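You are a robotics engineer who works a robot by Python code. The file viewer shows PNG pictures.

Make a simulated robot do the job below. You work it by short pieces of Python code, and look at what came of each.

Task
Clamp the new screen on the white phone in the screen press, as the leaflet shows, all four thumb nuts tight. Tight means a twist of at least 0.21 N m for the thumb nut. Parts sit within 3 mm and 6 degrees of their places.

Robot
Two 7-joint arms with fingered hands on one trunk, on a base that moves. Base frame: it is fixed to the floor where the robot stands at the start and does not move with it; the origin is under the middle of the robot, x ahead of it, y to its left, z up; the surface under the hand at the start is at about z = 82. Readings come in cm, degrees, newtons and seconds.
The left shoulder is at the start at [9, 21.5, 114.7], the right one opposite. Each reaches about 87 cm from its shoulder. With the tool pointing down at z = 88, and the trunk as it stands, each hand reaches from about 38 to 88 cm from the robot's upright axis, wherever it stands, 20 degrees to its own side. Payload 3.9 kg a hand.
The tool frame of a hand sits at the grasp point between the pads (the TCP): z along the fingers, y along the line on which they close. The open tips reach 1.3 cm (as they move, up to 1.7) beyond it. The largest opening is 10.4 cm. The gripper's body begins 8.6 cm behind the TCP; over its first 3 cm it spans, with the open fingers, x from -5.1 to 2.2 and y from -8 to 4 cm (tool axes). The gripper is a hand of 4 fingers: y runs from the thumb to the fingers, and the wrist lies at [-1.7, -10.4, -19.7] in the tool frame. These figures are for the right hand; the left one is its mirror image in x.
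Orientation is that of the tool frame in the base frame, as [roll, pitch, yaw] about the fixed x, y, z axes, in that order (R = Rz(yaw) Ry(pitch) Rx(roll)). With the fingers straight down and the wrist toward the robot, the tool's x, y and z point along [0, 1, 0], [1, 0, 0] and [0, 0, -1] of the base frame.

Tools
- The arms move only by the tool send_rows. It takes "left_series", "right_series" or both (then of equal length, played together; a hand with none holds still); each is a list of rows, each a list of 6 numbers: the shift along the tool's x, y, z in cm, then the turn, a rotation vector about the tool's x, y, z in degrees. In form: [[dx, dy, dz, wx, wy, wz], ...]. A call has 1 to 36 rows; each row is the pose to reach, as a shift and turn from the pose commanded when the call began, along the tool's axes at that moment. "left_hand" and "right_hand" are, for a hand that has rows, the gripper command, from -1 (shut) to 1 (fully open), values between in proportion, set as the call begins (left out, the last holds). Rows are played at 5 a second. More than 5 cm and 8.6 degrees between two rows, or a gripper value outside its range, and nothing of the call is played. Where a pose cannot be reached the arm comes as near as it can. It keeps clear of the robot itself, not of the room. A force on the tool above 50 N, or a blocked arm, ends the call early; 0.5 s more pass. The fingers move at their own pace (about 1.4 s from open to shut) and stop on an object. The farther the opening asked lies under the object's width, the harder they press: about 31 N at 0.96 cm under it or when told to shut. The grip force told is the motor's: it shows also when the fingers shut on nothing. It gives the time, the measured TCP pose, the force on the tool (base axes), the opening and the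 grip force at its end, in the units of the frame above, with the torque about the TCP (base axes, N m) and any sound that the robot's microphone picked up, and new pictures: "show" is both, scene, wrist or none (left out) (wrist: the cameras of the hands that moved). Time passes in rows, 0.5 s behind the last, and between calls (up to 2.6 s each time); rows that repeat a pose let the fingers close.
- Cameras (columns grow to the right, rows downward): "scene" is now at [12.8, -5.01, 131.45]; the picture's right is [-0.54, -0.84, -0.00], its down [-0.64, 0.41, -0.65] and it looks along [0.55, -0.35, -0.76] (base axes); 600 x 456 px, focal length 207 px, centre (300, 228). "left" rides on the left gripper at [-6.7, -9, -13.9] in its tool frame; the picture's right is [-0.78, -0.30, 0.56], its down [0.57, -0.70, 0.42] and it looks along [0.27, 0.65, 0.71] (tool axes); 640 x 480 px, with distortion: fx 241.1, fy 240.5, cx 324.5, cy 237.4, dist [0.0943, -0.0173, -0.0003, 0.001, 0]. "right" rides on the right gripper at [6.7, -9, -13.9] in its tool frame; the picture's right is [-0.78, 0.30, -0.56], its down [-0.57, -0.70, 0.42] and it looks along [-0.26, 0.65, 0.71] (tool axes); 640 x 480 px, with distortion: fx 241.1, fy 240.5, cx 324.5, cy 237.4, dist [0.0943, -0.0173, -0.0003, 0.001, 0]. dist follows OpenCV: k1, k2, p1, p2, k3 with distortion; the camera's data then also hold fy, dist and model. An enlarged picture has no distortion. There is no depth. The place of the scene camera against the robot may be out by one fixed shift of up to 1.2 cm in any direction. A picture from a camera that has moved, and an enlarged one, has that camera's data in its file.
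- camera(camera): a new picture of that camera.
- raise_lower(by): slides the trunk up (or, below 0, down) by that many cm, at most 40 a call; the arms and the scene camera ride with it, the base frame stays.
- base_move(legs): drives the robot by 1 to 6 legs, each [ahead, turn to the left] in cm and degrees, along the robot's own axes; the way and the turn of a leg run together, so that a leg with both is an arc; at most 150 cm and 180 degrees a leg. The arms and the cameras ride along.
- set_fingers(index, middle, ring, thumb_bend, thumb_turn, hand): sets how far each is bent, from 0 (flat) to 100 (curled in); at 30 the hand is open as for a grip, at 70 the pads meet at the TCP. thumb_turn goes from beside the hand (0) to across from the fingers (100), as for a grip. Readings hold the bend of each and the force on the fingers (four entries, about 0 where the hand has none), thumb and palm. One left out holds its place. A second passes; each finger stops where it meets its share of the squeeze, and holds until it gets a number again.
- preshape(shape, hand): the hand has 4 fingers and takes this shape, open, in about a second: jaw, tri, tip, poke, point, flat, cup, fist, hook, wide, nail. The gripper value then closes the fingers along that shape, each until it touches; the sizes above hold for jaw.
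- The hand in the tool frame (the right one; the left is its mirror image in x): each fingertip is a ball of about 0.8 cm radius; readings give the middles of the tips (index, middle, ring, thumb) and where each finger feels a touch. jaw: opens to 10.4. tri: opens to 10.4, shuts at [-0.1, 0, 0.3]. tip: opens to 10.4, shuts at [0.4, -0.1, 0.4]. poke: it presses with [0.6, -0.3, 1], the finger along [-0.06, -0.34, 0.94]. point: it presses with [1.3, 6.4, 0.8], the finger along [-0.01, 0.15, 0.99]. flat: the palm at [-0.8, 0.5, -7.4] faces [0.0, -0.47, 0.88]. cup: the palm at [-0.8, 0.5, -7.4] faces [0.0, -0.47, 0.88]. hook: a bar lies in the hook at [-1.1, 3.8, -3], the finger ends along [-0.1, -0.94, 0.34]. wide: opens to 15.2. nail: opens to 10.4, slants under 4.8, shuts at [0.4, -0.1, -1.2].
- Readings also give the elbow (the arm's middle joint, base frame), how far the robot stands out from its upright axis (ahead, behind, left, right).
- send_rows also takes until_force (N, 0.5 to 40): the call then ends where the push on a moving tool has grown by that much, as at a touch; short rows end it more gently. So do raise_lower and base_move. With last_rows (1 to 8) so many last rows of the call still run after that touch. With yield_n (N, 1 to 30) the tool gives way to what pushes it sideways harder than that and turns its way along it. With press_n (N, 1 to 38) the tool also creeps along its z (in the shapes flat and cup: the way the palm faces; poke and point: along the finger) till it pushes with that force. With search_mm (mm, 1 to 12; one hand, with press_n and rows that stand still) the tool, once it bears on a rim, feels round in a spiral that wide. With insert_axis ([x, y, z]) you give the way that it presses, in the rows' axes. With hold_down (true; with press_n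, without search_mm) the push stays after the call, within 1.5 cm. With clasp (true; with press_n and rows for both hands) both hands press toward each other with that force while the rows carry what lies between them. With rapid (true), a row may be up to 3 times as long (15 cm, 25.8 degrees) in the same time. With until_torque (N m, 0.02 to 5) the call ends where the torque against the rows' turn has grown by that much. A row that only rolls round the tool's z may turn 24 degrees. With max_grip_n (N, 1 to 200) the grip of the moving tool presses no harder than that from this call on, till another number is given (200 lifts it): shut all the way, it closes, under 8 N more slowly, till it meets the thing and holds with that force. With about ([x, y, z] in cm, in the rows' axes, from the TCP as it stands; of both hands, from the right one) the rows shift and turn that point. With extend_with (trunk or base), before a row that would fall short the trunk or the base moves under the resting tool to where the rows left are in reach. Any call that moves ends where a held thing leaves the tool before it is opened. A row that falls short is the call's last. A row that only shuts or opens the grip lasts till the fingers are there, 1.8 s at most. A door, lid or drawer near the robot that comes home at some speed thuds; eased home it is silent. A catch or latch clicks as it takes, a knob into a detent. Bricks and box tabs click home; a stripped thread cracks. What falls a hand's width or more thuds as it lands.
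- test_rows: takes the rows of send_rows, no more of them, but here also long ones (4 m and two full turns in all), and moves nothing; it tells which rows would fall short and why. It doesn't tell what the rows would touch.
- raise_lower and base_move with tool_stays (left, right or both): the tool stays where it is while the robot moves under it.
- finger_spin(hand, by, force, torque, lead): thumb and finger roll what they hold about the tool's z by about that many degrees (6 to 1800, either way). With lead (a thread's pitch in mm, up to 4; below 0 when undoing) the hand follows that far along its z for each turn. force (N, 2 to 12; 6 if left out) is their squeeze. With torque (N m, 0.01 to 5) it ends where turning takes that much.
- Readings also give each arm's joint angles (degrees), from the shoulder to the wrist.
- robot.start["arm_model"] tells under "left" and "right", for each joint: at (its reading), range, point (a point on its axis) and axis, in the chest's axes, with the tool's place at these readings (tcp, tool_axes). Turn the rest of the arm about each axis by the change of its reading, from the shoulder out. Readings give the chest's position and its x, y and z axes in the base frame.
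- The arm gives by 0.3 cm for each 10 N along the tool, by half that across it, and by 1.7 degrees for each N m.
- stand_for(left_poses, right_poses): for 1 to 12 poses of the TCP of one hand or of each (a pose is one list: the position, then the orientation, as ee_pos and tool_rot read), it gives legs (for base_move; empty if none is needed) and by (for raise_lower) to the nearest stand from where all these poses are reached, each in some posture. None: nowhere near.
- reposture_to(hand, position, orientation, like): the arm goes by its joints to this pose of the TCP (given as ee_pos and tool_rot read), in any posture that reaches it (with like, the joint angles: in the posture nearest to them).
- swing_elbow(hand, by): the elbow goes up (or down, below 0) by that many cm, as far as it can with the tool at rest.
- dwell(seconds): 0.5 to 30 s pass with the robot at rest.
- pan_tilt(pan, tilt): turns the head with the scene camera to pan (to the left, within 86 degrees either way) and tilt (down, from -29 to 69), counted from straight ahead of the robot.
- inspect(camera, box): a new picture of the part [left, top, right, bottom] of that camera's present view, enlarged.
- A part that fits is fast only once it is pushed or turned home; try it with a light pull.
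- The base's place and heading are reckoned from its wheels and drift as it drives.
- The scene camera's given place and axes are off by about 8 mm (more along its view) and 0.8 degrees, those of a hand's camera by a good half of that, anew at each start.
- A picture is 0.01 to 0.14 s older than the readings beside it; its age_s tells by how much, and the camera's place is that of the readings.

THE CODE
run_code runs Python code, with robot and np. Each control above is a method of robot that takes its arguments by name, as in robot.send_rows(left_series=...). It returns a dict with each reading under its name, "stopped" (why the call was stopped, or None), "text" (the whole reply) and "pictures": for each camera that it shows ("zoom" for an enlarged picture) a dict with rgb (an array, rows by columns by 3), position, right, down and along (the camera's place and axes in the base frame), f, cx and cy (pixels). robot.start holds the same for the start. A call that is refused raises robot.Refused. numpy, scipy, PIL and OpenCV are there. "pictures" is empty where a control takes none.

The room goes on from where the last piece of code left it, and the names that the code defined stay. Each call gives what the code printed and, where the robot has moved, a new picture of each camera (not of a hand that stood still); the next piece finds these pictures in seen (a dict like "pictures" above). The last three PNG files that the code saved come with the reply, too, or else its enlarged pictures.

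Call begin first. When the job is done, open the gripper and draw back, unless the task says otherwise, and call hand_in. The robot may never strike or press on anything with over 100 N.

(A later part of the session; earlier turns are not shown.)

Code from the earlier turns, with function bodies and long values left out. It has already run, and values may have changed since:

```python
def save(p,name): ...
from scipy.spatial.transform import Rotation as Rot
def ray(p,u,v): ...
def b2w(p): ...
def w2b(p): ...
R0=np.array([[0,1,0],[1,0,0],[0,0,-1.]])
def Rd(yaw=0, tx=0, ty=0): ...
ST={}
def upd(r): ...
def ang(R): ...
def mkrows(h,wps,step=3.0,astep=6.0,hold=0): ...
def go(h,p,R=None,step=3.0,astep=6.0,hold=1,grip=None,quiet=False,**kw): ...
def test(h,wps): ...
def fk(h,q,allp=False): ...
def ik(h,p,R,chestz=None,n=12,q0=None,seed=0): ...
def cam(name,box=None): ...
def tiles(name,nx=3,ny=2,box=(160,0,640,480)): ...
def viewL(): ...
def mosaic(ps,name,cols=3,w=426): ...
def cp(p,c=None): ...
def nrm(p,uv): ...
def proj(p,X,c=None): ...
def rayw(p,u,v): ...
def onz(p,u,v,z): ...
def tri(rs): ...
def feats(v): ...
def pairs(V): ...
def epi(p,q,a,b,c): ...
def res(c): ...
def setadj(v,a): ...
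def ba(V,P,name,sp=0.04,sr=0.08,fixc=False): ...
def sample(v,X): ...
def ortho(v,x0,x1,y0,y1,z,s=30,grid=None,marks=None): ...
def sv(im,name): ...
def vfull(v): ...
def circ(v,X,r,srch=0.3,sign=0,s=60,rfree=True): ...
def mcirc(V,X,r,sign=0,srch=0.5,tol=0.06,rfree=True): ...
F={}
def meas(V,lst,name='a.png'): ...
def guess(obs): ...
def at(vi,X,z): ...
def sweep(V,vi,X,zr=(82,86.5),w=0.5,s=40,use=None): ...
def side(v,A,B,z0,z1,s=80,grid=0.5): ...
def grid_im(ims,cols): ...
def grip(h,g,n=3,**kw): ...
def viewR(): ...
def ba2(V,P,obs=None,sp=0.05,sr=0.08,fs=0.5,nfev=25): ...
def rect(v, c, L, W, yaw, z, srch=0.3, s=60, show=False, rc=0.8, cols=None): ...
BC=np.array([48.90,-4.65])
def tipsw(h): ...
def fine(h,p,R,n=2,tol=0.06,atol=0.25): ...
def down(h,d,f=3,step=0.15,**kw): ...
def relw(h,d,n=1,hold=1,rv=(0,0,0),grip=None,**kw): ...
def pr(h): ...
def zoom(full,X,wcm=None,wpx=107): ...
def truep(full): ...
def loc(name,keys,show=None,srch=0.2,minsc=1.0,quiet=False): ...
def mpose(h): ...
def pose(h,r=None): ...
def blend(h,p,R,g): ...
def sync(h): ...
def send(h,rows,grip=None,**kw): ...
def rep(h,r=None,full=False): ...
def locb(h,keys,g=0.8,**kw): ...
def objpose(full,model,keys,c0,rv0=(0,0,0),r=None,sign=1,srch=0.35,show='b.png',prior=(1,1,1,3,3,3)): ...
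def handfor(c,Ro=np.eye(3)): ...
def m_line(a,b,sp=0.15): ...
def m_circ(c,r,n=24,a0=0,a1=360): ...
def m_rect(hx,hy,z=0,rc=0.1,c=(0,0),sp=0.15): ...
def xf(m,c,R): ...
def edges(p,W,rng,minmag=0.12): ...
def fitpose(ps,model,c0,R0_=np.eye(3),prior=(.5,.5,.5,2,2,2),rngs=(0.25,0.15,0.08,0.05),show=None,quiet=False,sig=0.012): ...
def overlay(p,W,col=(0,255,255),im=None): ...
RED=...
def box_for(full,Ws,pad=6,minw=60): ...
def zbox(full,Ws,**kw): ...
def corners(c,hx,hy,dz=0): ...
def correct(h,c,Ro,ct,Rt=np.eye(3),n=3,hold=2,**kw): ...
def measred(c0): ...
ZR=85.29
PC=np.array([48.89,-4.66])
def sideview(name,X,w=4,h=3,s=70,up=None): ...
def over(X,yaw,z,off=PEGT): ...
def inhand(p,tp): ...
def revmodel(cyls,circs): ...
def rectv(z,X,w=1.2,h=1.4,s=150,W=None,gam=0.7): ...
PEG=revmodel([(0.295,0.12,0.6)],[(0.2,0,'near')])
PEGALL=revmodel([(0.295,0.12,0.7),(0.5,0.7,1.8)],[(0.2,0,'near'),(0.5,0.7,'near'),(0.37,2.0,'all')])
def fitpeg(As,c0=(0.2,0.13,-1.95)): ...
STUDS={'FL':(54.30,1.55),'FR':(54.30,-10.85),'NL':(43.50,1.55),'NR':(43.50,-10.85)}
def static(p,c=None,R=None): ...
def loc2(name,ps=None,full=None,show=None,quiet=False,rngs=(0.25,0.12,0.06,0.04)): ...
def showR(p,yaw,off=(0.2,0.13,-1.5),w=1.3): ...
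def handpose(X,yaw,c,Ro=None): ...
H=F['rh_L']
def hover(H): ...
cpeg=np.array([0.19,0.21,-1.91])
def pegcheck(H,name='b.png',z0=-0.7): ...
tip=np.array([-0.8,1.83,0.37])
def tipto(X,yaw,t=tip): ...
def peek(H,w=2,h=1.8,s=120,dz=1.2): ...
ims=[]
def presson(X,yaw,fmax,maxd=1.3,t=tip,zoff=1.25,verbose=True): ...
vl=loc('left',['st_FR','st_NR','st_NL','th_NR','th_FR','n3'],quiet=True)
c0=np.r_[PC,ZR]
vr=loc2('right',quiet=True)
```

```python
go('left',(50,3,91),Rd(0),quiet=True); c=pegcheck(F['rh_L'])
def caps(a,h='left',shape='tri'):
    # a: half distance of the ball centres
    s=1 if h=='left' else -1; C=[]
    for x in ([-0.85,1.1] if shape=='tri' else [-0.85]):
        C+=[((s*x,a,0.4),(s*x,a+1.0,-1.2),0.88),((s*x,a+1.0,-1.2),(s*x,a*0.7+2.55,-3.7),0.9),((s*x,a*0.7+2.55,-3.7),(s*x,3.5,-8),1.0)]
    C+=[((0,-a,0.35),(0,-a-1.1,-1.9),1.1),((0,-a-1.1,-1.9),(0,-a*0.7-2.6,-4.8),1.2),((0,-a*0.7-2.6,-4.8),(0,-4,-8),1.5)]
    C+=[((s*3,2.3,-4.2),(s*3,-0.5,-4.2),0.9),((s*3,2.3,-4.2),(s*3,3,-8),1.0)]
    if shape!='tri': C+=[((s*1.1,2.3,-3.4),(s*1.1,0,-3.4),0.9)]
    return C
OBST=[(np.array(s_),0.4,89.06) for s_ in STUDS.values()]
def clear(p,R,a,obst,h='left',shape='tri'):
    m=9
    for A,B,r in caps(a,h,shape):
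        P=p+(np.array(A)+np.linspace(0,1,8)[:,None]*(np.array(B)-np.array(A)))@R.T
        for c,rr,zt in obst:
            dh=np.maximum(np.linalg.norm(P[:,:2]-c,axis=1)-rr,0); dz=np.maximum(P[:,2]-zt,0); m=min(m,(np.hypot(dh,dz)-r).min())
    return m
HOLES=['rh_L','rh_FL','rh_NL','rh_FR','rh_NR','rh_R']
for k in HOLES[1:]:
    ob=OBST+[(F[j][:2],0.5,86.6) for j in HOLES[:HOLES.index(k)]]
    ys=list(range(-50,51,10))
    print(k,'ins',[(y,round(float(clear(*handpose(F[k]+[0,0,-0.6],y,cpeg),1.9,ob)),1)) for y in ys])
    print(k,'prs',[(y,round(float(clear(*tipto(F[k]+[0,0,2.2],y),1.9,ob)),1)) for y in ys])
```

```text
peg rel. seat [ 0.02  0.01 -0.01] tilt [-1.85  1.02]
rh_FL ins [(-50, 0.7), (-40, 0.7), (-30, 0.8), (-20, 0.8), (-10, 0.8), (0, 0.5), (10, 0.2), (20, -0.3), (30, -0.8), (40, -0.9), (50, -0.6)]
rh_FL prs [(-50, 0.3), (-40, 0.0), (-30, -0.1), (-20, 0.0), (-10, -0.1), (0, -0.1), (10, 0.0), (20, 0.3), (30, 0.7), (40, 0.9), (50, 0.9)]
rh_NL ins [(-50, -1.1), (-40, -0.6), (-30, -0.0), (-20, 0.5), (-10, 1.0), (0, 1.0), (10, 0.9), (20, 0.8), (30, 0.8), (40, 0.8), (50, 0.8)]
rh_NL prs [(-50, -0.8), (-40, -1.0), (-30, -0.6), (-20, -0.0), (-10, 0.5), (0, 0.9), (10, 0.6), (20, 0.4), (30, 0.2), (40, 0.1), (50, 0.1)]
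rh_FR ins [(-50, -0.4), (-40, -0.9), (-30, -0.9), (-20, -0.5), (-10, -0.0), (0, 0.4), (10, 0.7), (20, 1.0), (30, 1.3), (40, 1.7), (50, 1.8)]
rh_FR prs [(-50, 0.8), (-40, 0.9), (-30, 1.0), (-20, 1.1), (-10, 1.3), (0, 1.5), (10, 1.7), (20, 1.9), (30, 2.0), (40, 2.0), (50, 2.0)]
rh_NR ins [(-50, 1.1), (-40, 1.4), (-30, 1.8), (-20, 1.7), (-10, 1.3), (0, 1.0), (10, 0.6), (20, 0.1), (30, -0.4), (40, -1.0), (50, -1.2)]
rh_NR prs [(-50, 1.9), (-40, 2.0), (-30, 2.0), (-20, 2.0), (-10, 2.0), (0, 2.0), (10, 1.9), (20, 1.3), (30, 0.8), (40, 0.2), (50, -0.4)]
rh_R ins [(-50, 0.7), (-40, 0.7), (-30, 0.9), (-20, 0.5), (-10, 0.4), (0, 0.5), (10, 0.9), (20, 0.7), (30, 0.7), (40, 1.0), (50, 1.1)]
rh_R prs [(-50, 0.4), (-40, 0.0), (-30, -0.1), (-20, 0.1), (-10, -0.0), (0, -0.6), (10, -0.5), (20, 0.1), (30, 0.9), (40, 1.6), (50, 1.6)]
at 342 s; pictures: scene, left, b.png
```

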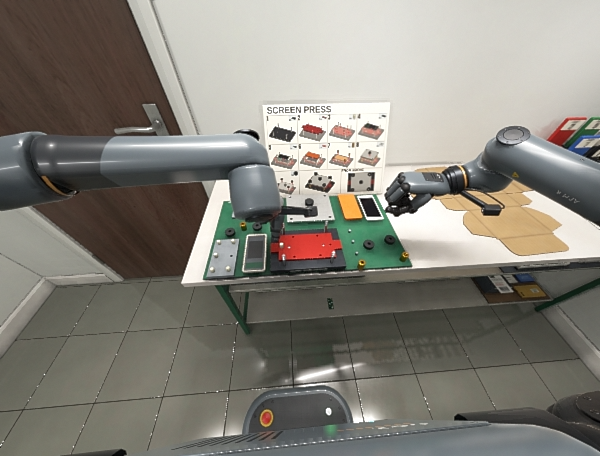

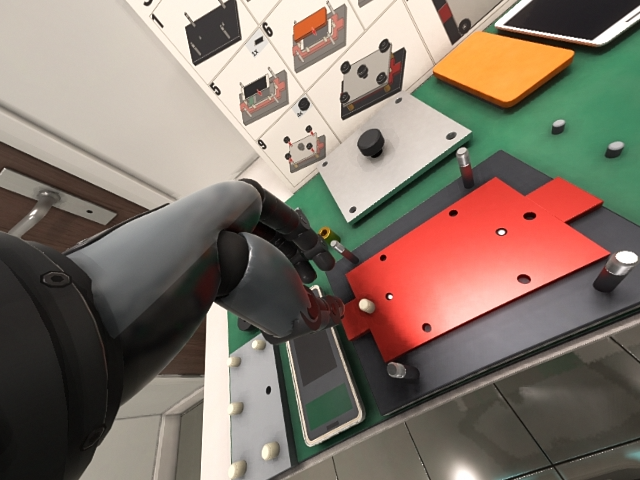

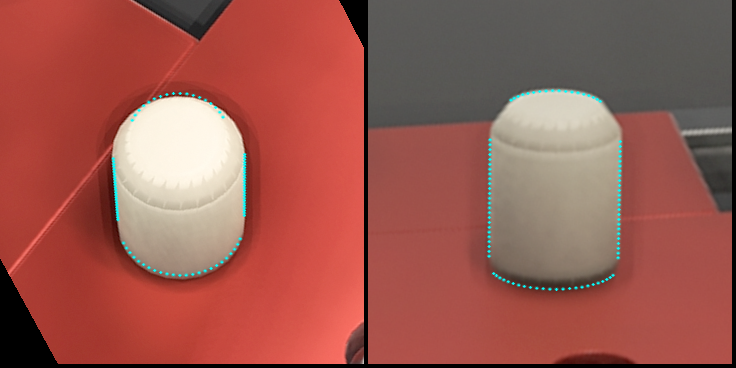

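```python
PEGT=np.array([0.14,0.2])
def pickpeg(k):
    p=pose('left')[0]; go('left',(p[0],p[1],max(p[2],93)),None,quiet=True,grip=-0.6)
    go('left',*over(F[k],0,93,PEGT),quiet=True)
    go('left',*over(F[k],0,87.0,PEGT),step=1.5,quiet=True)
    locb('left',['st_NL','st_FL','n2','rh_NL','rd_L','th_NL','th_FL'])
    go('left',*over(F[k],0,85.6,PEGT),step=0.5,until_force=3,quiet=True)
    relw('left',(0,0,-0.5),10,0,until_force=2); z=pose('left')[0][2]
    relw('left',(0,0,0.04),1,0)
    r=grip('left',-1,7,max_grip_n=10); print('  z',round(z,2),'touch',ST.get('left_touch'),ST['left_finger forces'],ST['left_mean force'])
    r=relw('left',(0,0,1.0),8,0,until_force=6)
    if r['stopped']: rep('left',r); return False
    relw('left',(0,0,1.5),3,1); print('  held',ST.get('left_touch'),ST['left_finger forces'])
    p=pose('left')[0]; go('left',(p[0],p[1],96),None,quiet=True); return True
def measpeg():
    A1=showR((47,-10,99),-50); A2=showR((47,-10,99),5); return fitpeg([A1,A2])
if pickpeg('pg2'): cpeg,Rpeg=measpeg()
```

```text
loc left [52.34 15.92 86.97] [-0.14  0.06  0.06] adj [ 0.03  0.1  -0.05  0.02  0.    0.04]
  z 85.1 touch [[-0.49, 0.88, 0.21], None, None, [-0.01, -0.05, 0.44]] [2.3, 0.0, 0.0, 0.0, 3.1, 0.1] [-0.27, 0.05, 0.62]
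  held [[-0.5, 0.9, 0.15], None, None, [-0.01, -0.02, 0.35]] [2.4, 0.1, 0.0, 0.1, 2.9, 0.0]
  fit [ 0.29  0.1  -1.81] rot [3.36 6.39 0.  ] inl 60 / 64 sd [0.01 0.02 0.01 2.91 2.2  0.01]
at 360 s; pictures: scene, left, a.png
```

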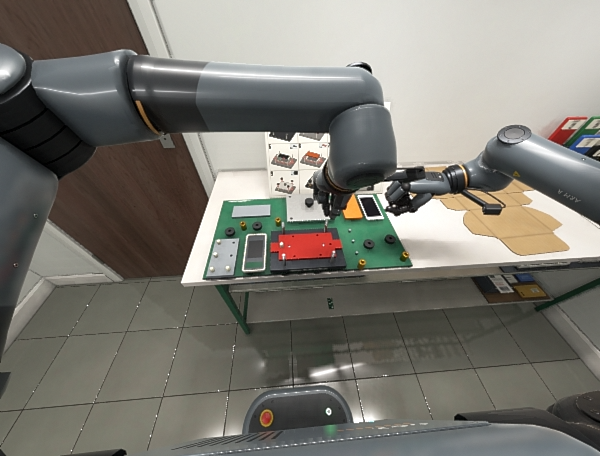

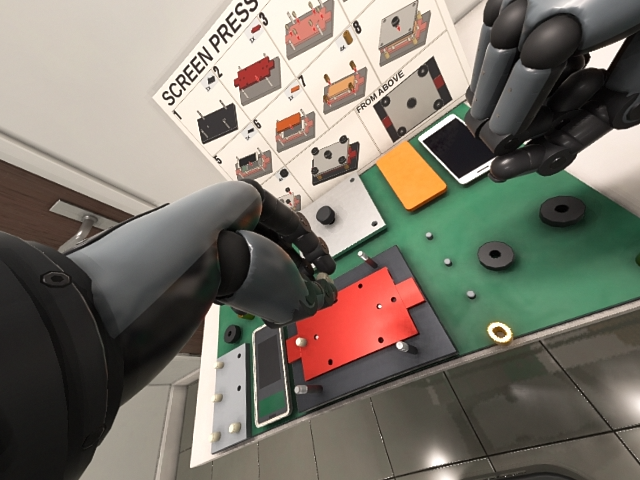

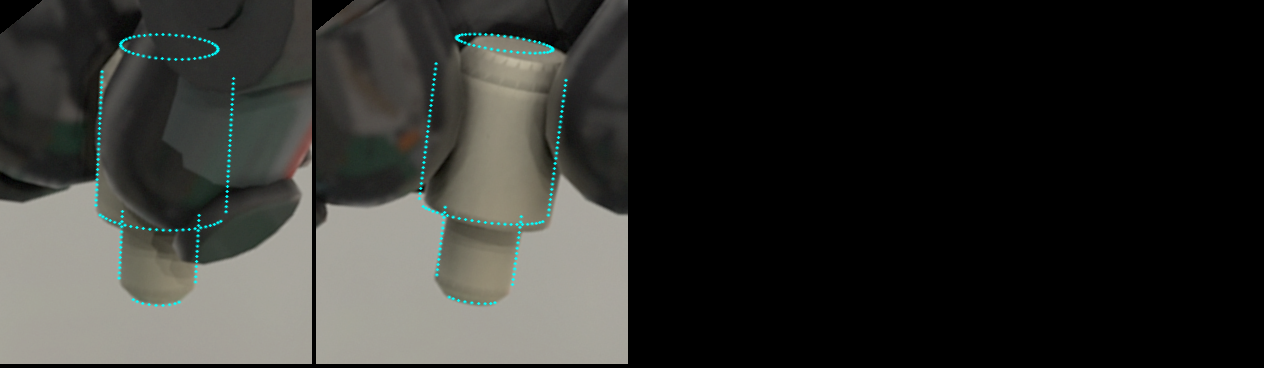

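```python
upd(robot.dwell(seconds=0.5)); rep('left',full=True); print(ST.get('left_touch'))
sv(grid_im([sideview('left',pose('left')[0]-[0,0,.3],2.5,2.2,90),sideview('right',pose('left')[0]-[0,0,.3],2.5,2.2,90)],2),'a.png')
```

```text
left: est=[47.09 -9.97 99.05] p=[47.04 -9.97 98.98] ang=[4.8 0.2 0.1] F=[ 0.25  0.43 -0.3 ] T=[ 0.02 -0.02  0.  ] open=0.31 grip=4.3
   q=[105.4, 34.5, -77.7, 99.4, -107.9, 87.7, -87.4] elbow=[ 36.28  24.62 123.36] chestz=111.51
   ff=[2.3, 0.0, 0.0, 0.1, 2.8, 0.0] bend=[65.0, 72.0, 100.0, 71.0, 100.0] tips=[[-0.81, 1.47, 0.42], [1.13, 0.31, 0.25], [2.99, -0.55, -6.05], [-0.03, -0.74, 0.18]]
[[-0.45, 0.88, 0.2], None, None, [0.06, 0.03, 0.32]]
at 361 s; pictures: scene, a.png
```

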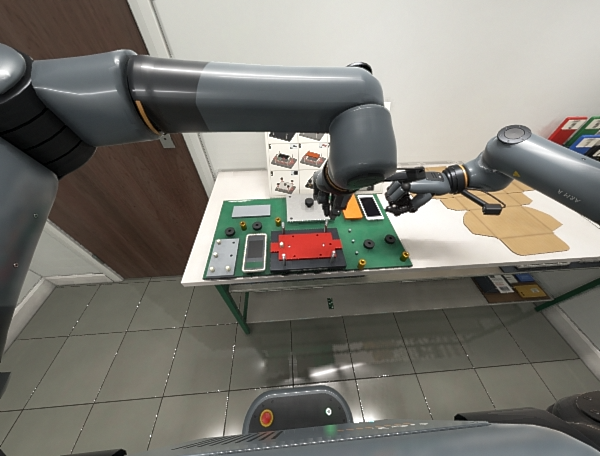

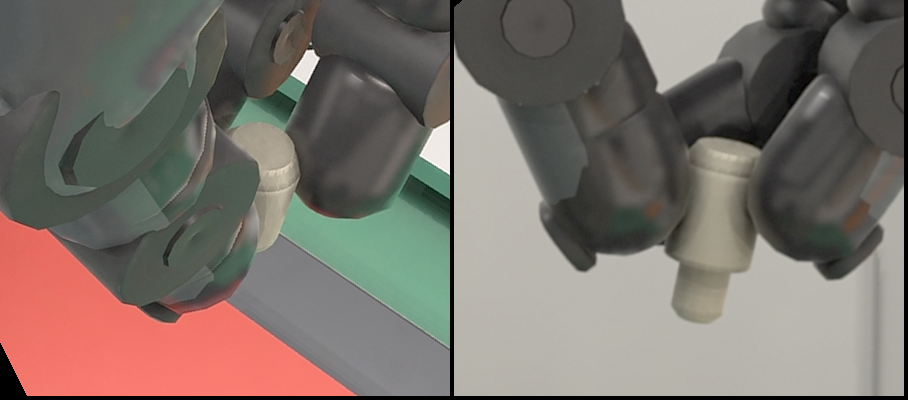

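```python
PEG2=revmodel([(0.295,0.12,0.6),(0.5,0.72,0.95),(0.5,1.6,1.78)],[(0.2,0,'near'),(0.5,0.7,'near'),(0.375,1.98,'far'),(0.5,1.78,'near')])
PEGOWN=revmodel([(0.5,0.75,1.78)],[(0.5,0.7,'near'),(0.375,1.98,'far'),(0.5,1.78,'near')])
def ownview(off=(0.2,0.1,-0.8),w=1.3):
    f=cam('left'); tp=truep(f); X=tp[0]+tp[1]@R0.T@np.array(off); z=zbox(f,corners(X-[0,0,w],w,w,2*w),pad=0,minw=30); q=inhand(z,tp); q['own']=True; return q
A0=ownview(); A2=showR(None,5); A1=showR((47,-10,99),-50)
def fitpeg2(As,c0,R0_):
    mf=lambda p,c,R:(PEGOWN if p.get('own') else PEG2)(p,c,R)
    c,Ro=fitpose(As,mf,c0,R0_,prior=(.3,.3,.3,5,5,.01),rngs=(0.2,0.15,0.1,0.06,0.04))
    sv(grid_im([rectv(a,c+[0,0,.9],W=xf(mf(a,c,Ro),c,Ro),s=150) for a in As],3),'a.png'); return c,Ro
cpeg,Rpeg=fitpeg2([A0,A1,A2],cpeg,Rot.from_rotvec([8,7,0],degrees=True).as_matrix())
```

```text
fit [ 0.29  0.15 -1.8 ] rot [ 7.38  8.23 -0.12] inl 243 / 271 sd [0.01 0.01 0.   0.34 0.31 0.01]
at 363 s; pictures: scene, left, a.png
```

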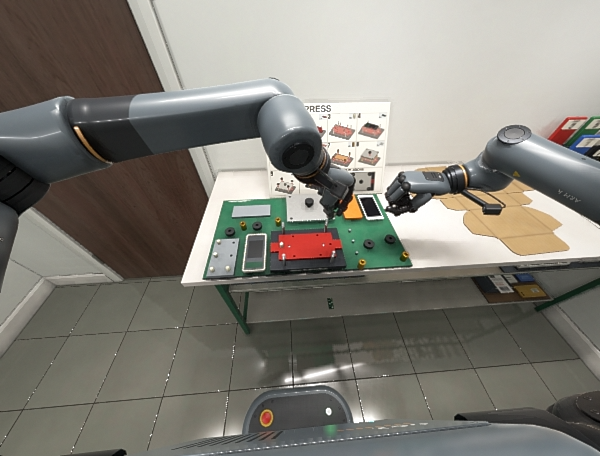

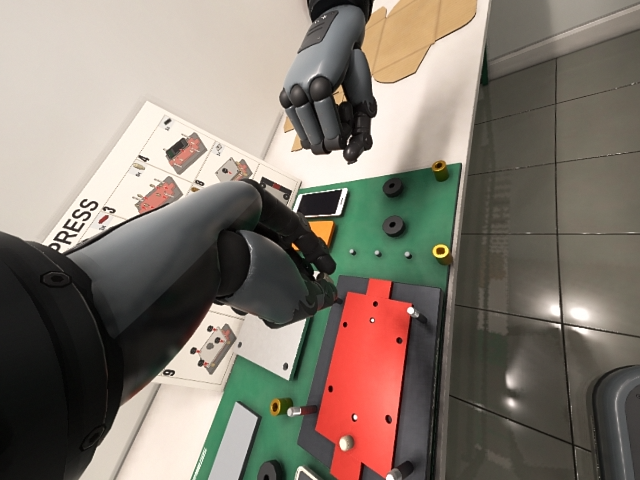

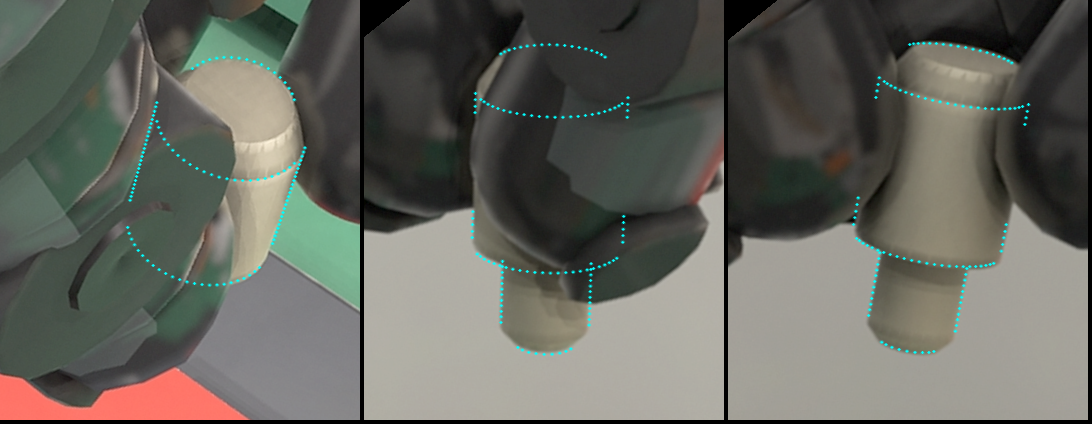

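```python
PLACED=['rh_L']
def obst(): return OBST+[(F[j][:2],0.5,86.6) for j in PLACED]
def hover(H,own=False):
    vl=loc2('left',quiet=True); blend('left',*vl['true'],0.9); vr=loc2('right',quiet=True)
    A=vl['true'][1]@R0.T; X=vl['true'][0]+A@cpeg
    zs=[zbox(vr,corners(X-[0,0,1.0],1.3,1.3,3),pad=0,minw=30)]
    if own: zs.append(zbox(vl,corners(X-[0,0,0.3],1.3,1.3,2.6),pad=0,minw=30))
    mf=(lambda p,c,R:(PEGOWN if p['name']=='left' else PEG2)(p,c,R)) if own else PEG
    c,Ro=fitpose(zs,mf,X,A@Rpeg,prior=(.1,.1,.1,2,2,.01) if own else (.1,.05,.05,.5,.5,.01),rngs=(0.12,0.06,0.04),quiet=True)
    print('  stem by hand',X-H,' by cams',c-H,'tilt',np.degrees([-Ro[1,2],Ro[0,2]]))
    sv(grid_im([rectv(z,H+[0,0,.9],1.6,1.6,130,W=np.vstack([xf(PEGALL(z,c,Ro),c,Ro)[::2],m_circ(H,.31)])) for z in zs],2),'b.png'); return X,c
H=F['rh_FR']; yaw=12
print(clear(*handpose(H+[0,0,-0.4],yaw,cpeg,Rpeg),1.9,obst()))
go('left',*handpose(H+[0,0,6],yaw,cpeg,Rpeg),quiet=True)
go('left',*handpose(H+[0,0,0.6],yaw,cpeg,Rpeg),step=0.8,until_force=3,quiet=True)
X,c=hover(H,True)
e=c-H; relw('left',(-e[0],-e[1],0.25-e[2]),2,2); X,c=hover(H,True)
```

```text
0.9650741153430892
  stem by hand [0.   0.03 0.5 ]  by cams [-0.01  0.01  0.5 ] tilt [-0.54  0.52]
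  stem by hand [0.02 0.05 0.35]  by cams [0.01 0.03 0.34] tilt [-0.53  0.54]
at 370 s; pictures: scene, left, b.png
```

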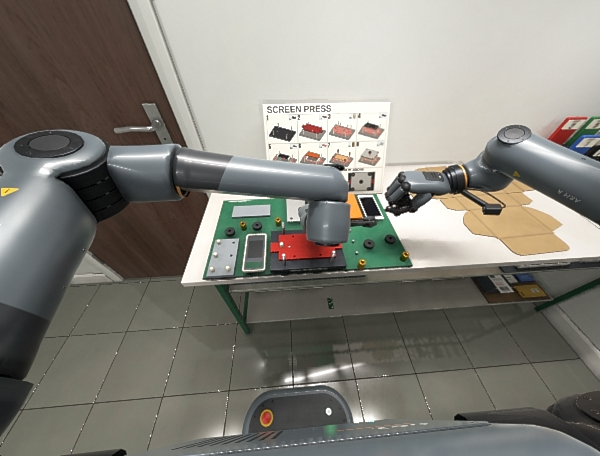

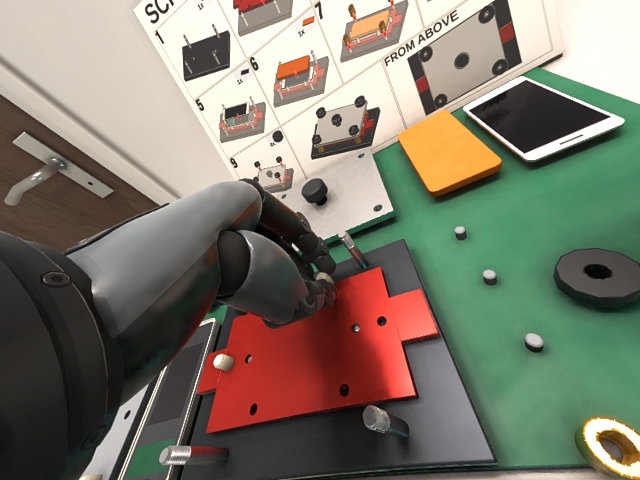

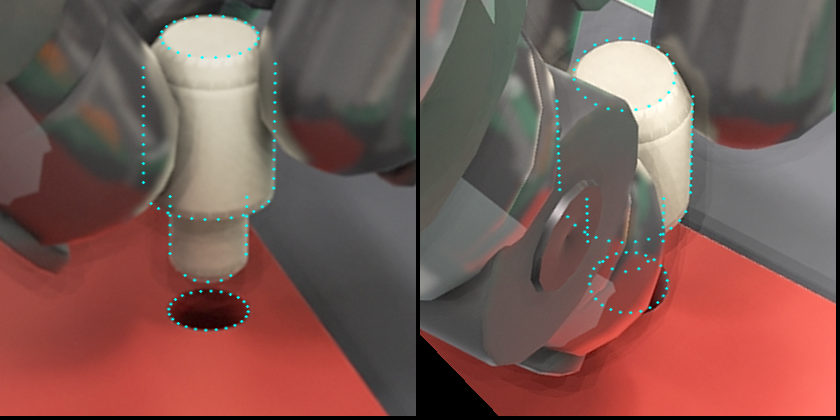

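```python
e=c-H; r=relw('left',(-e[0],-e[1],-0.8),14,0,until_force=3); rep('left',r)
X,c=hover(H,True)
```

```text
left: est=[51.8  -8.17 86.84] p=[51.73 -8.29 86.85] ang=[11.71 -8.26 -7.02] F=[-0.71  0.14  1.7 ] T=[-0.04  0.01  0.01] open=0.12 grip=9.2
   left_touch: [[-0.42, 1.0, 0.32], -, -, [0.13, 0.0, 0.39]] | stopped in row 13 (left hand): the force on the tool changed by as much as was asked; the commanded pose now lies on the row's line, as far along as the tool got
  stem by hand [-0.03 -0.01 -0.17]  by cams [ 0.02  0.03 -0.11] tilt [-0.95 -0.58]
at 373 s; pictures: scene, left, b.png
```

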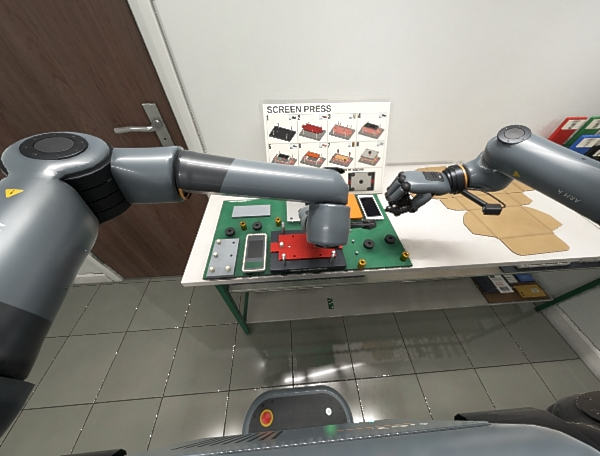

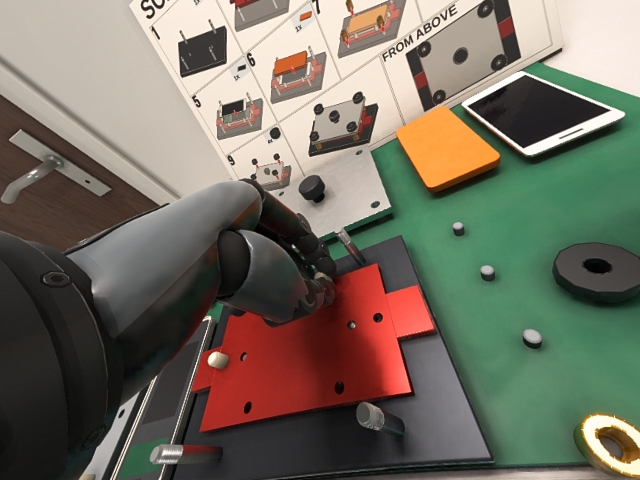

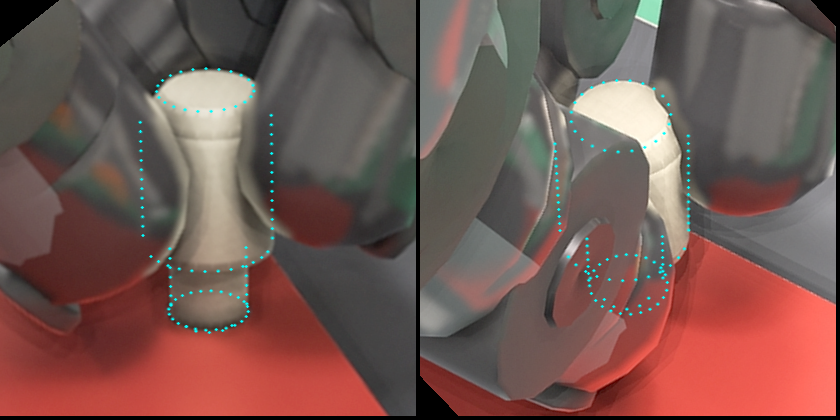

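```python
for i in range(5):
    r=relw('left',(0,0,-0.1),2,2); print(ST['left_mean force'],ST['left_finger forces'],ST.get('left_touch'),mpose('left')[0])
    if ST['left_mean force'][2]>8: break
X,c=hover(H,True)
```

```text
[-0.55, 0.1, 1.93] [4.0, 0.0, 0.0, 0.0, 5.2, 0.1] [[-0.42, 1.01, 0.37], None, None, [0.07, -0.01, 0.33]] [51.7  -8.09 86.74]
[-1.23, 0.28, 2.62] [4.1, 0.1, 0.0, 0.1, 8.1, 0.1] [[-0.38, 1.02, 0.24], None, None, [0.14, 0.02, 0.27]] [51.73 -8.11 86.72]
[-1.68, 0.98, 4.05] [4.3, 0.0, 0.1, 0.0, 8.2, 0.0] [[-0.37, 1.02, 0.22], None, None, [0.1, 0.02, 0.24]] [51.74 -8.12 86.54]
[-1.63, 0.76, 5.31] [4.7, 0.0, 0.0, 0.0, 9.1, 0.0] [[-0.47, 0.85, 0.19], None, None, [0.04, 0.01, 0.25]] [51.65 -8.24 86.54]
[-2.06, 0.54, 5.44] [4.9, 0.0, 0.1, 0.1, 9.3, 0.0] [[-0.31, 0.92, 0.19], None, None, [0.09, 0.09, 0.32]] [51.65 -8.19 86.5 ]
  stem by hand [ 0.03  0.06 -0.44]  by cams [ 0.01  0.09 -0.45] tilt [0.13 1.12]
at 377 s; pictures: scene, b.png
```

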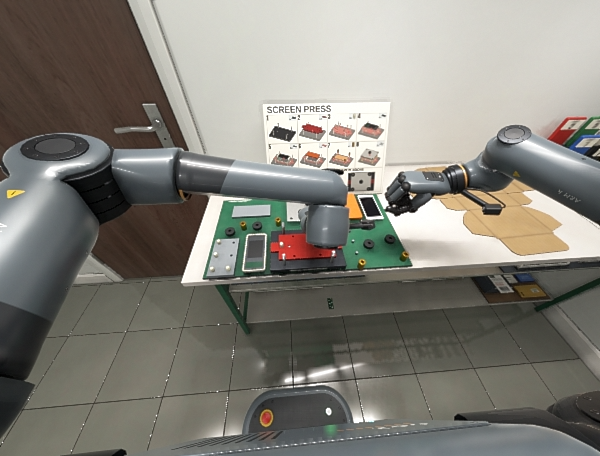

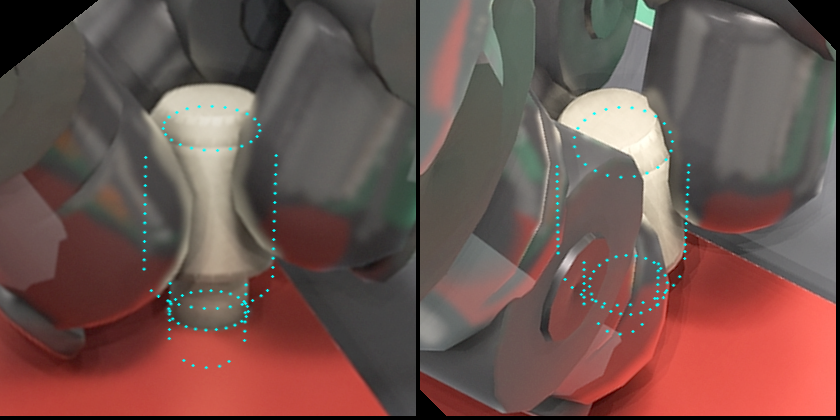

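```python
relw('left',(0,0,0.15),2,2); print(ST['left_mean force'])
grip('left',-0.55,6)
relw('left',(0,0,2.6),5,1); sync('left')
def pegpose(H,z0=-0.3,name='b.png'):
    vl=loc2('left',quiet=True); blend('left',*vl['true'],0.9); vr=loc2('right',quiet=True)
    zs=[zbox(v_,corners(H-[0,0,.3],1,1,2.6),pad=0,minw=30) for v_ in(vl,vr)]
    m=revmodel([(0.5,0.75,1.75)],[(0.5,0.7,'near'),(0.375,1.98,'far'),(0.5,1.78,'near')]); best=None
    for z0 in(-0.7,-0.5,-0.35,-0.2):
        c,Ro=fitpose(zs,m,H+[0,0,z0],prior=(.04,.04,.3,6,6,.01),rngs=(0.25,0.15,0.08,0.04),quiet=True)
        sc=sum(len(E[0]) for E in[edges(z,xf(m(z,c,Ro),c,Ro),0.015,0.1) for z in zs] if E is not None)
        if best is None or sc>best[0]: best=(sc,c,Ro)
    sc,c,Ro=best
    print('  peg rel. seat',c-H+[0,0,.7],'tilt',Rot.from_matrix(Ro).as_rotvec(degrees=True)[:2],sc)
    sv(grid_im([rectv(z,H+[0,0,.8],1.4,1.4,130,W=xf(m(z,c,Ro),c,Ro)) for z in zs],2),name); return c,Ro
c,Ro=pegpose(H)
```

```text
[-1.66, 0.6, 3.11]
  peg rel. seat [-0.01 -0.01  0.42] tilt [-5.84  6.51] 222
at 382 s; pictures: scene, left, b.png
```

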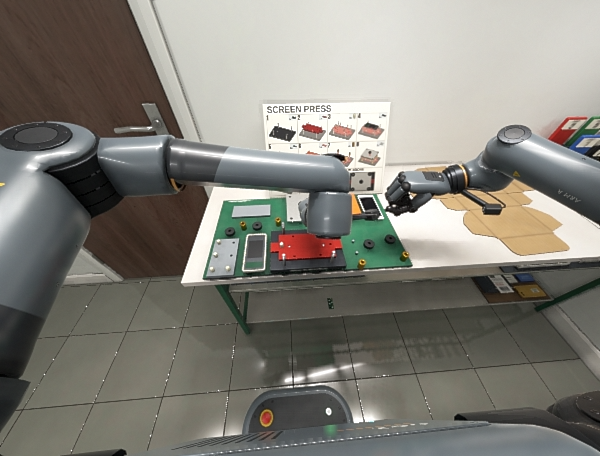

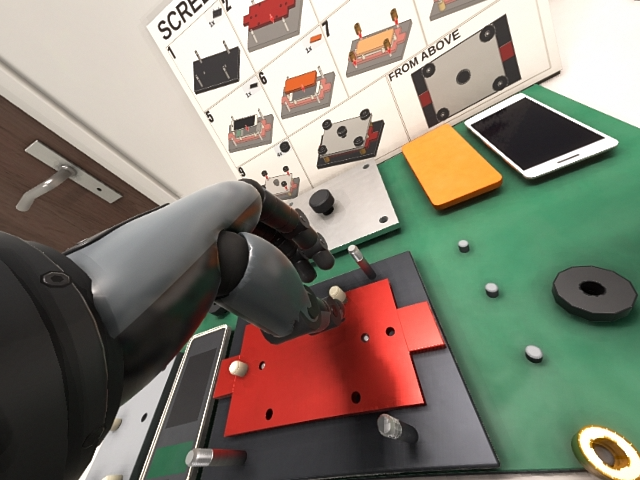

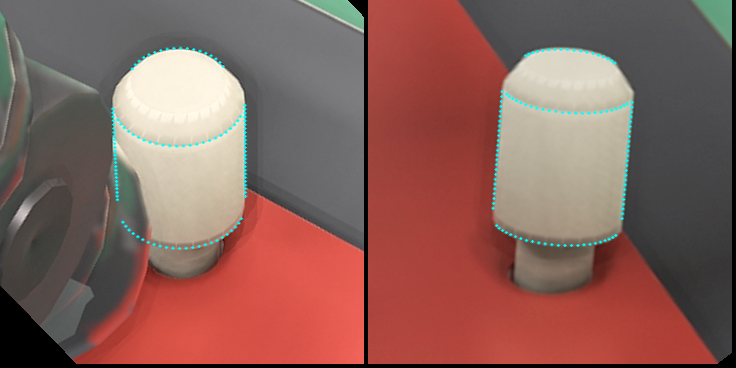

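```python
TIPS={'index':np.array([-0.92,1.9,1.27]),'middle':np.array([1.15,1.9,1.27])}
def presspeg(H,c,Ro,yaw,fing='index',fmax=11.5):
    t=TIPS[fing]; top=c+Ro@[0,0,1.98]
    grip('left',-0.6,2)
    go('left',*tipto(top+[0,0,1.8],yaw,t),step=1,astep=4,quiet=True,until_force=4)
    go('left',*tipto(top+[0,0,0.6],yaw,t),step=0.5,quiet=True,until_force=3)
    vl=loc2('left',quiet=True); blend('left',*vl['true'],0.9); go('left',*tipto(top+[0,0,0.35],yaw,t),quiet=True)
    r=relw('left',(0,0,-0.7),18,0,until_force=1.5); print('  touch',r['stopped'] is not None,ST.get('left_touch'),pose('left')[0][2]-1.27-top[2])
    ims=[peek(H,1.4,1.5,100)]
    d=(H-top)[:2]; relw('left',(d[0],d[1],-0.05),4,3); print('  ',ST['left_mean force']); ims.append(peek(H,1.4,1.5,100))
    out=[]
    for i in range(9):
        relw('left',(0,0,-0.13),2,2); f=ST['left_mean force']; out.append((f[2],round(float(mpose('left')[0][2]),2)))
        if i%2==1: ims.append(peek(H,1.4,1.5,100))
        if f[2]>fmax: break
    print('  press',out); ims.append(peek(H,1.4,1.5,100)); sv(grid_im(ims,4),'a.png')
    relw('left',(0,0,0.6),3,0); relw('left',(0,0,1.8),3,1); sync('left')
    return pegpose(H)
c,Ro=presspeg(H,c,Ro,12)
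```

```text
touch True [[-1.26, 1.9, 1.33], None, None, None] -0.03959304330285818
   [0.45, -0.62, 2.9]
  !! off by [ 0.13 -0.04  0.53]
  !! off by [ 0.14 -0.02  0.63]
  press [(3.48, 88.19), (5.66, 88.17), (6.45, 88.18), (6.25, 87.95), (5.64, 87.74), (6.29, 87.75), (9.21, 87.74), (11.31, 87.72), (13.04, 87.69)]
  peg rel. seat [-0.01 -0.    0.02] tilt [0.4  0.33] 232
at 401 s; pictures: scene, left, a.png, b.png
```

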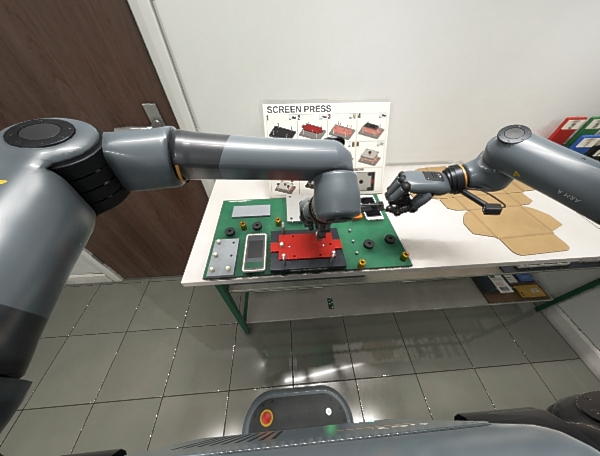

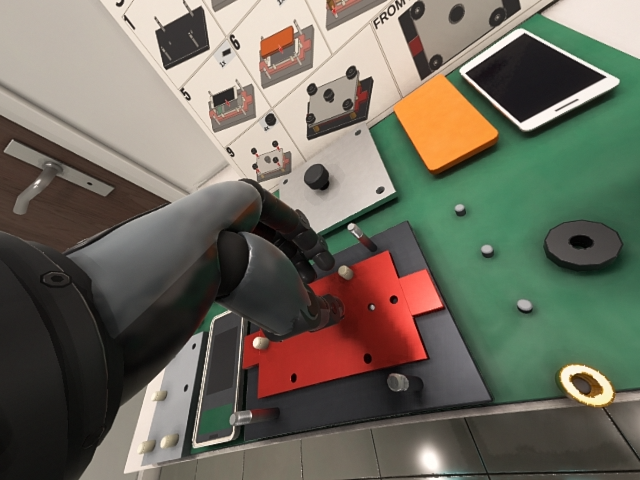

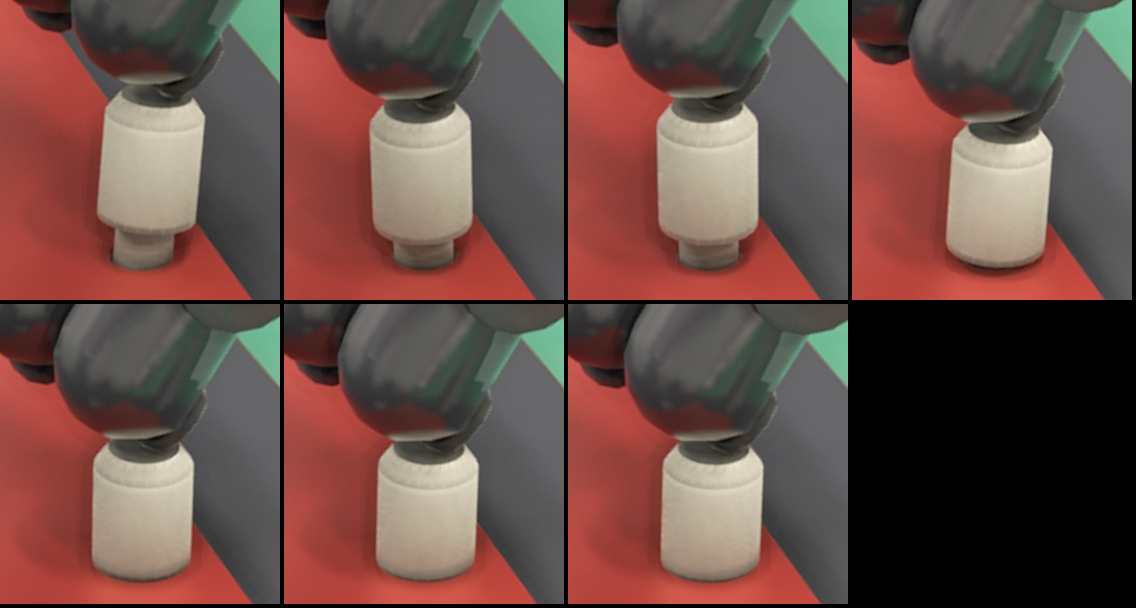

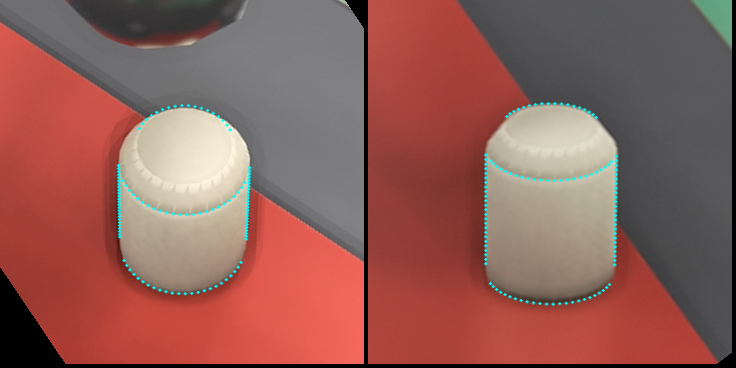

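```python
PLACED.append('rh_FR'); PEGT=np.array([0.17,0.17])
def pickpeg(k):
    p=pose('left')[0]; go('left',(p[0],p[1],max(p[2],93)),None,quiet=True,grip=-0.6)
    go('left',*over(F[k],0,93,PEGT),quiet=True)
    go('left',*over(F[k],0,87.0,PEGT),step=1.5,quiet=True)
    KK=['st_NL','st_FL','n2','rh_NL','rd_L','th_NL','th_FL']
    locb('left',KK)
    go('left',*over(F[k],0,85.6,PEGT),step=0.5,until_force=3,quiet=True)
    for att in range(3):
        locb('left',KK,g=0.9)
        go('left',*over(F[k],0,85.28,PEGT),step=0.15,until_force=2.5,quiet=True)
        r=grip('left',-1,8,max_grip_n=10); ff=ST['left_finger forces']; print('  z',pose('left')[0],'touch',ST.get('left_touch'),ff,ST['left_mean force'])
        if min(ff[0],ff[1],ff[4])>1.5: break
        grip('left',-0.6,5)
    else: return False
    r=relw('left',(0,0,1.0),8,0,until_force=6)
    if r['stopped']: rep('left',r); return False
    relw('left',(0,0,1.5),3,1); print('  held',ST.get('left_touch'),ST['left_finger forces'])
    p=pose('left')[0]; go('left',(p[0],p[1],96),None,quiet=True); return True
PEG3=revmodel([(0.295,0.12,0.6),(0.5,0.72,0.85)],[(0.2,0,'near'),(0.5,0.7,'near'),(0.375,1.98,'far')])
def measpeg():
    A1=showR((47,-10,99),-50); A2=showR((47,-10,99),5); As=[A1,A2]
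    c,Ro=fitpose(As,PEG,(0.2,0.15,-1.95),prior=(.3,.3,.3,4,4,.01),rngs=(0.25,0.15,0.08,0.04))
    sv(grid_im([rectv(a,c+[0,0,.9],W=xf(PEGALL(a,c,Ro),c,Ro),s=150) for a in As],2),'a.png'); print('  ',ST.get('left_touch'),ST['left_finger forces']); return c,Ro
if pickpeg('pg6'): cpeg,Rpeg=measpeg()
```

```text
loc left [43.34 15.95 86.99] [-0.07 -0.04  0.19] adj [ 0.04 -0.1   0.12 -0.05 -0.02 -0.02]
  loc left [43.27 15.93 85.78] [-0.   -0.08  0.21] adj [ 0.03  0.01  0.02  0.01 -0.04 -0.04]
  z [43.21 15.87 85.28] touch [[-0.31, 0.6, 0.41], [0.77, 0.61, 0.29], None, [0.03, -0.12, 0.31]] [5.2, 5.8, 0.0, 0.0, 10.3, 0.0] [-0.09, -0.22, 0.08]
  held [[-0.29, 0.49, 0.41], [0.76, 0.57, 0.32], None, [0.09, -0.06, 0.35]] [5.1, 6.1, 0.0, 0.0, 10.4, 0.0]
  fit [ 0.24  0.23 -1.98] rot [-1.13  1.07 -0.  ] inl 55 / 65 sd [0.01 0.02 0.01 2.58 1.64 0.01]
   [[-0.32, 0.51, 0.4], [0.66, 0.44, 0.43], None, [0.17, -0.22, 0.28]] [4.5, 5.8, 0.0, 0.0, 7.6, 0.1]
at 420 s; pictures: scene, left, a.png
```

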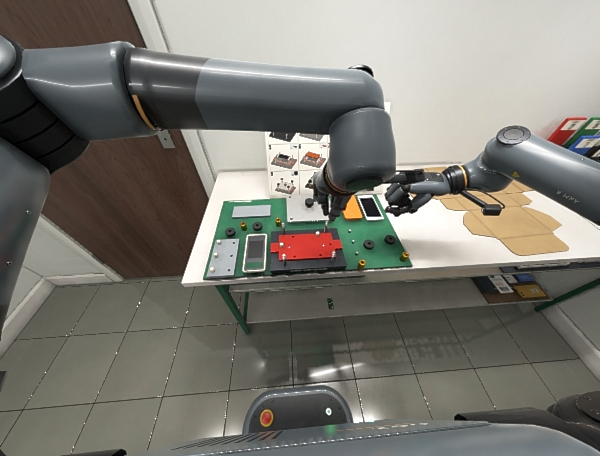

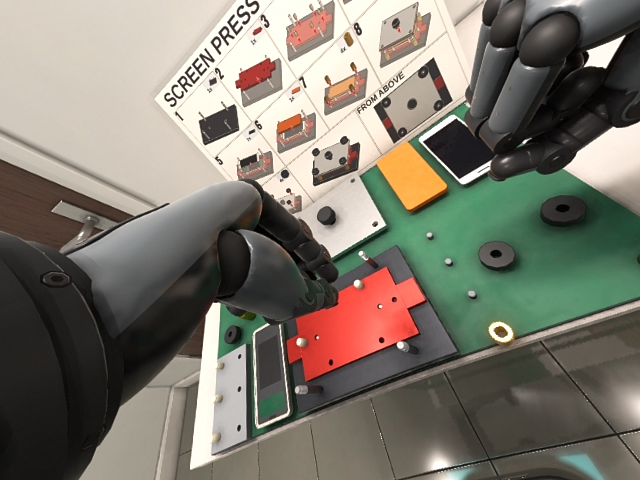

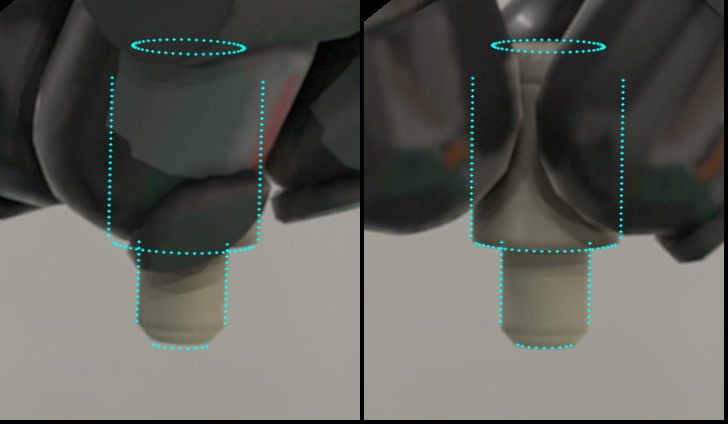

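```python
def insert(k,yaw):
    H=F[k]; print('  clearance',round(clear(*handpose(H+[0,0,-0.6],yaw,cpeg,Rpeg),1.9,obst()),2))
    go('left',*handpose(H+[0,0,6],yaw,cpeg,Rpeg),quiet=True)
    r=go('left',*handpose(H+[0,0,0.6],yaw,cpeg,Rpeg),step=0.8,until_force=3,quiet=True)
    if r['stopped']: return None
    X,c=hover(H); e=c-H; relw('left',(-e[0],-e[1],0.25-e[2]),2,2); X,c=hover(H)
    e=c-H; r=relw('left',(-e[0],-e[1],-0.7),14,0,until_force=2.5)
    X,c=hover(H)
    if X[2]-H[2]>-0.06: print('  on the rim?'); return None
    out=[]
    for i in range(8):
        r=relw('left',(0,0,-0.1),2,2); f=ST['left_mean force']; d=mpose('left')[0][2]+cpeg[2]-H[2]; out.append((f,round(float(d),2)))
        if f[2]>9.5: break
    print('  ',out); sv(peek(H,1.6,1.5,120),'c.png')
    relw('left',(0,0,0.03*f[2]),2,2); grip('left',-0.55,6); relw('left',(0,0,2.6),5,1); sync('left')
    return pegpose(H)
res_=insert('rh_FL',-15)
```

```text
clearance 0.96
  stem by hand [-0.07  0.05  0.59]  by cams [-0.05  0.05  0.6 ] tilt [0.13 0.18]
  stem by hand [-0.04  0.02  0.24]  by cams [-0.03  0.02  0.23] tilt [0.18 0.19]
  stem by hand [-0.   -0.04 -0.16]  by cams [ 0.03 -0.   -0.08] tilt [0.18 0.24]
   [([-0.39, 0.38, 2.14], -0.26), ([-0.35, 0.05, 2.71], -0.27), ([0.13, 1.1, 4.56], -0.26), ([-0.17, 0.46, 5.34], -0.33), ([-0.8, 1.05, 6.05], -0.38), ([-0.52, 0.05, 6.41], -0.59), ([-0.31, 0.56, 6.97], -0.62), ([-0.6, 0.11, 7.46], -0.64)]
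  peg rel. seat [ 0.02 -0.01  0.3 ] tilt [-1.06  1.87] 213
at 441 s; pictures: scene, left, c.png, b.png
```

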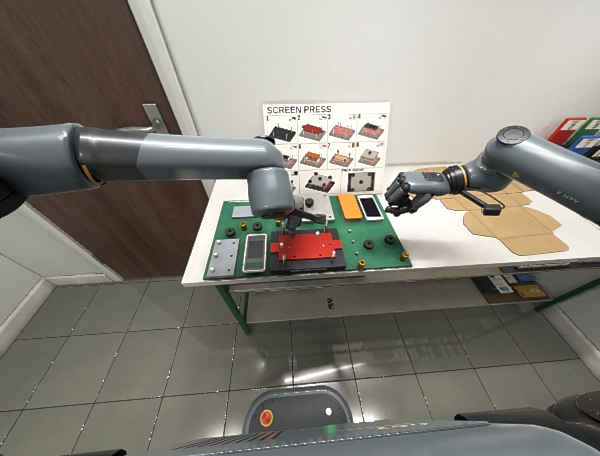

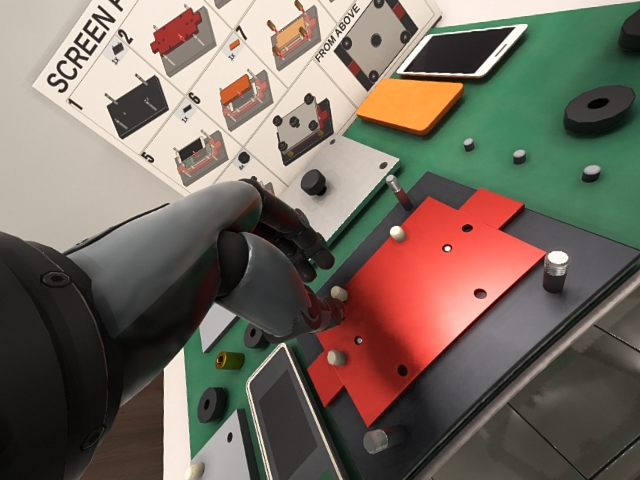

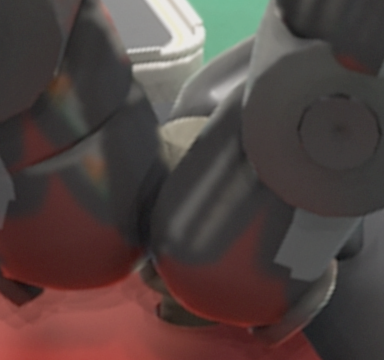

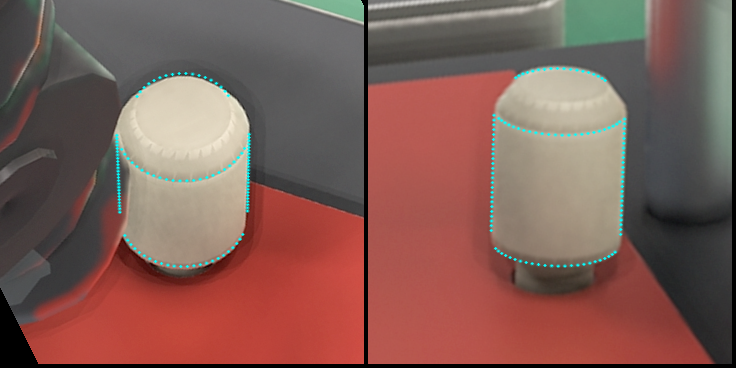

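```python
def bestpress(k,y0):
    L=[]
    for fing in TIPS:
        for y in range(-40,46,5):
            cl=clear(*tipto(F[k]+[0,0,1.3],y,TIPS[fing]),1.9,[o for o in obst() if np.linalg.norm(o[0]-F[k][:2])>0.1]); L.append((min(cl,1.0)-abs(y-y0)*0.006-(0.1 if fing=='middle' else 0),fing,y,round(float(cl),2)))
    b=max(L); print('  press with',b); return b[2],b[1]
H=F['rh_FL']; y,fing=bestpress('rh_FL',-15)
c,Ro=presspeg(H,*res_,y,fing); PLACED.append('rh_FL')
```

```text
press with (0.9, 'middle', -15, 1.88)
  touch True [None, [1.0, 1.46, 1.29], None, None] -0.0003398345498908384
   [0.21, -0.12, 0.52]
  press [(1.45, 88.07), (4.11, 88.02), (6.12, 87.95), (6.0, 87.75), (6.7, 87.82), (8.35, 87.8), (10.21, 87.62), (13.37, 87.57)]
  peg rel. seat [ 0.03  0.01 -0.02] tilt [0.3  0.09] 225
at 459 s; pictures: scene, left, a.png, b.png
```

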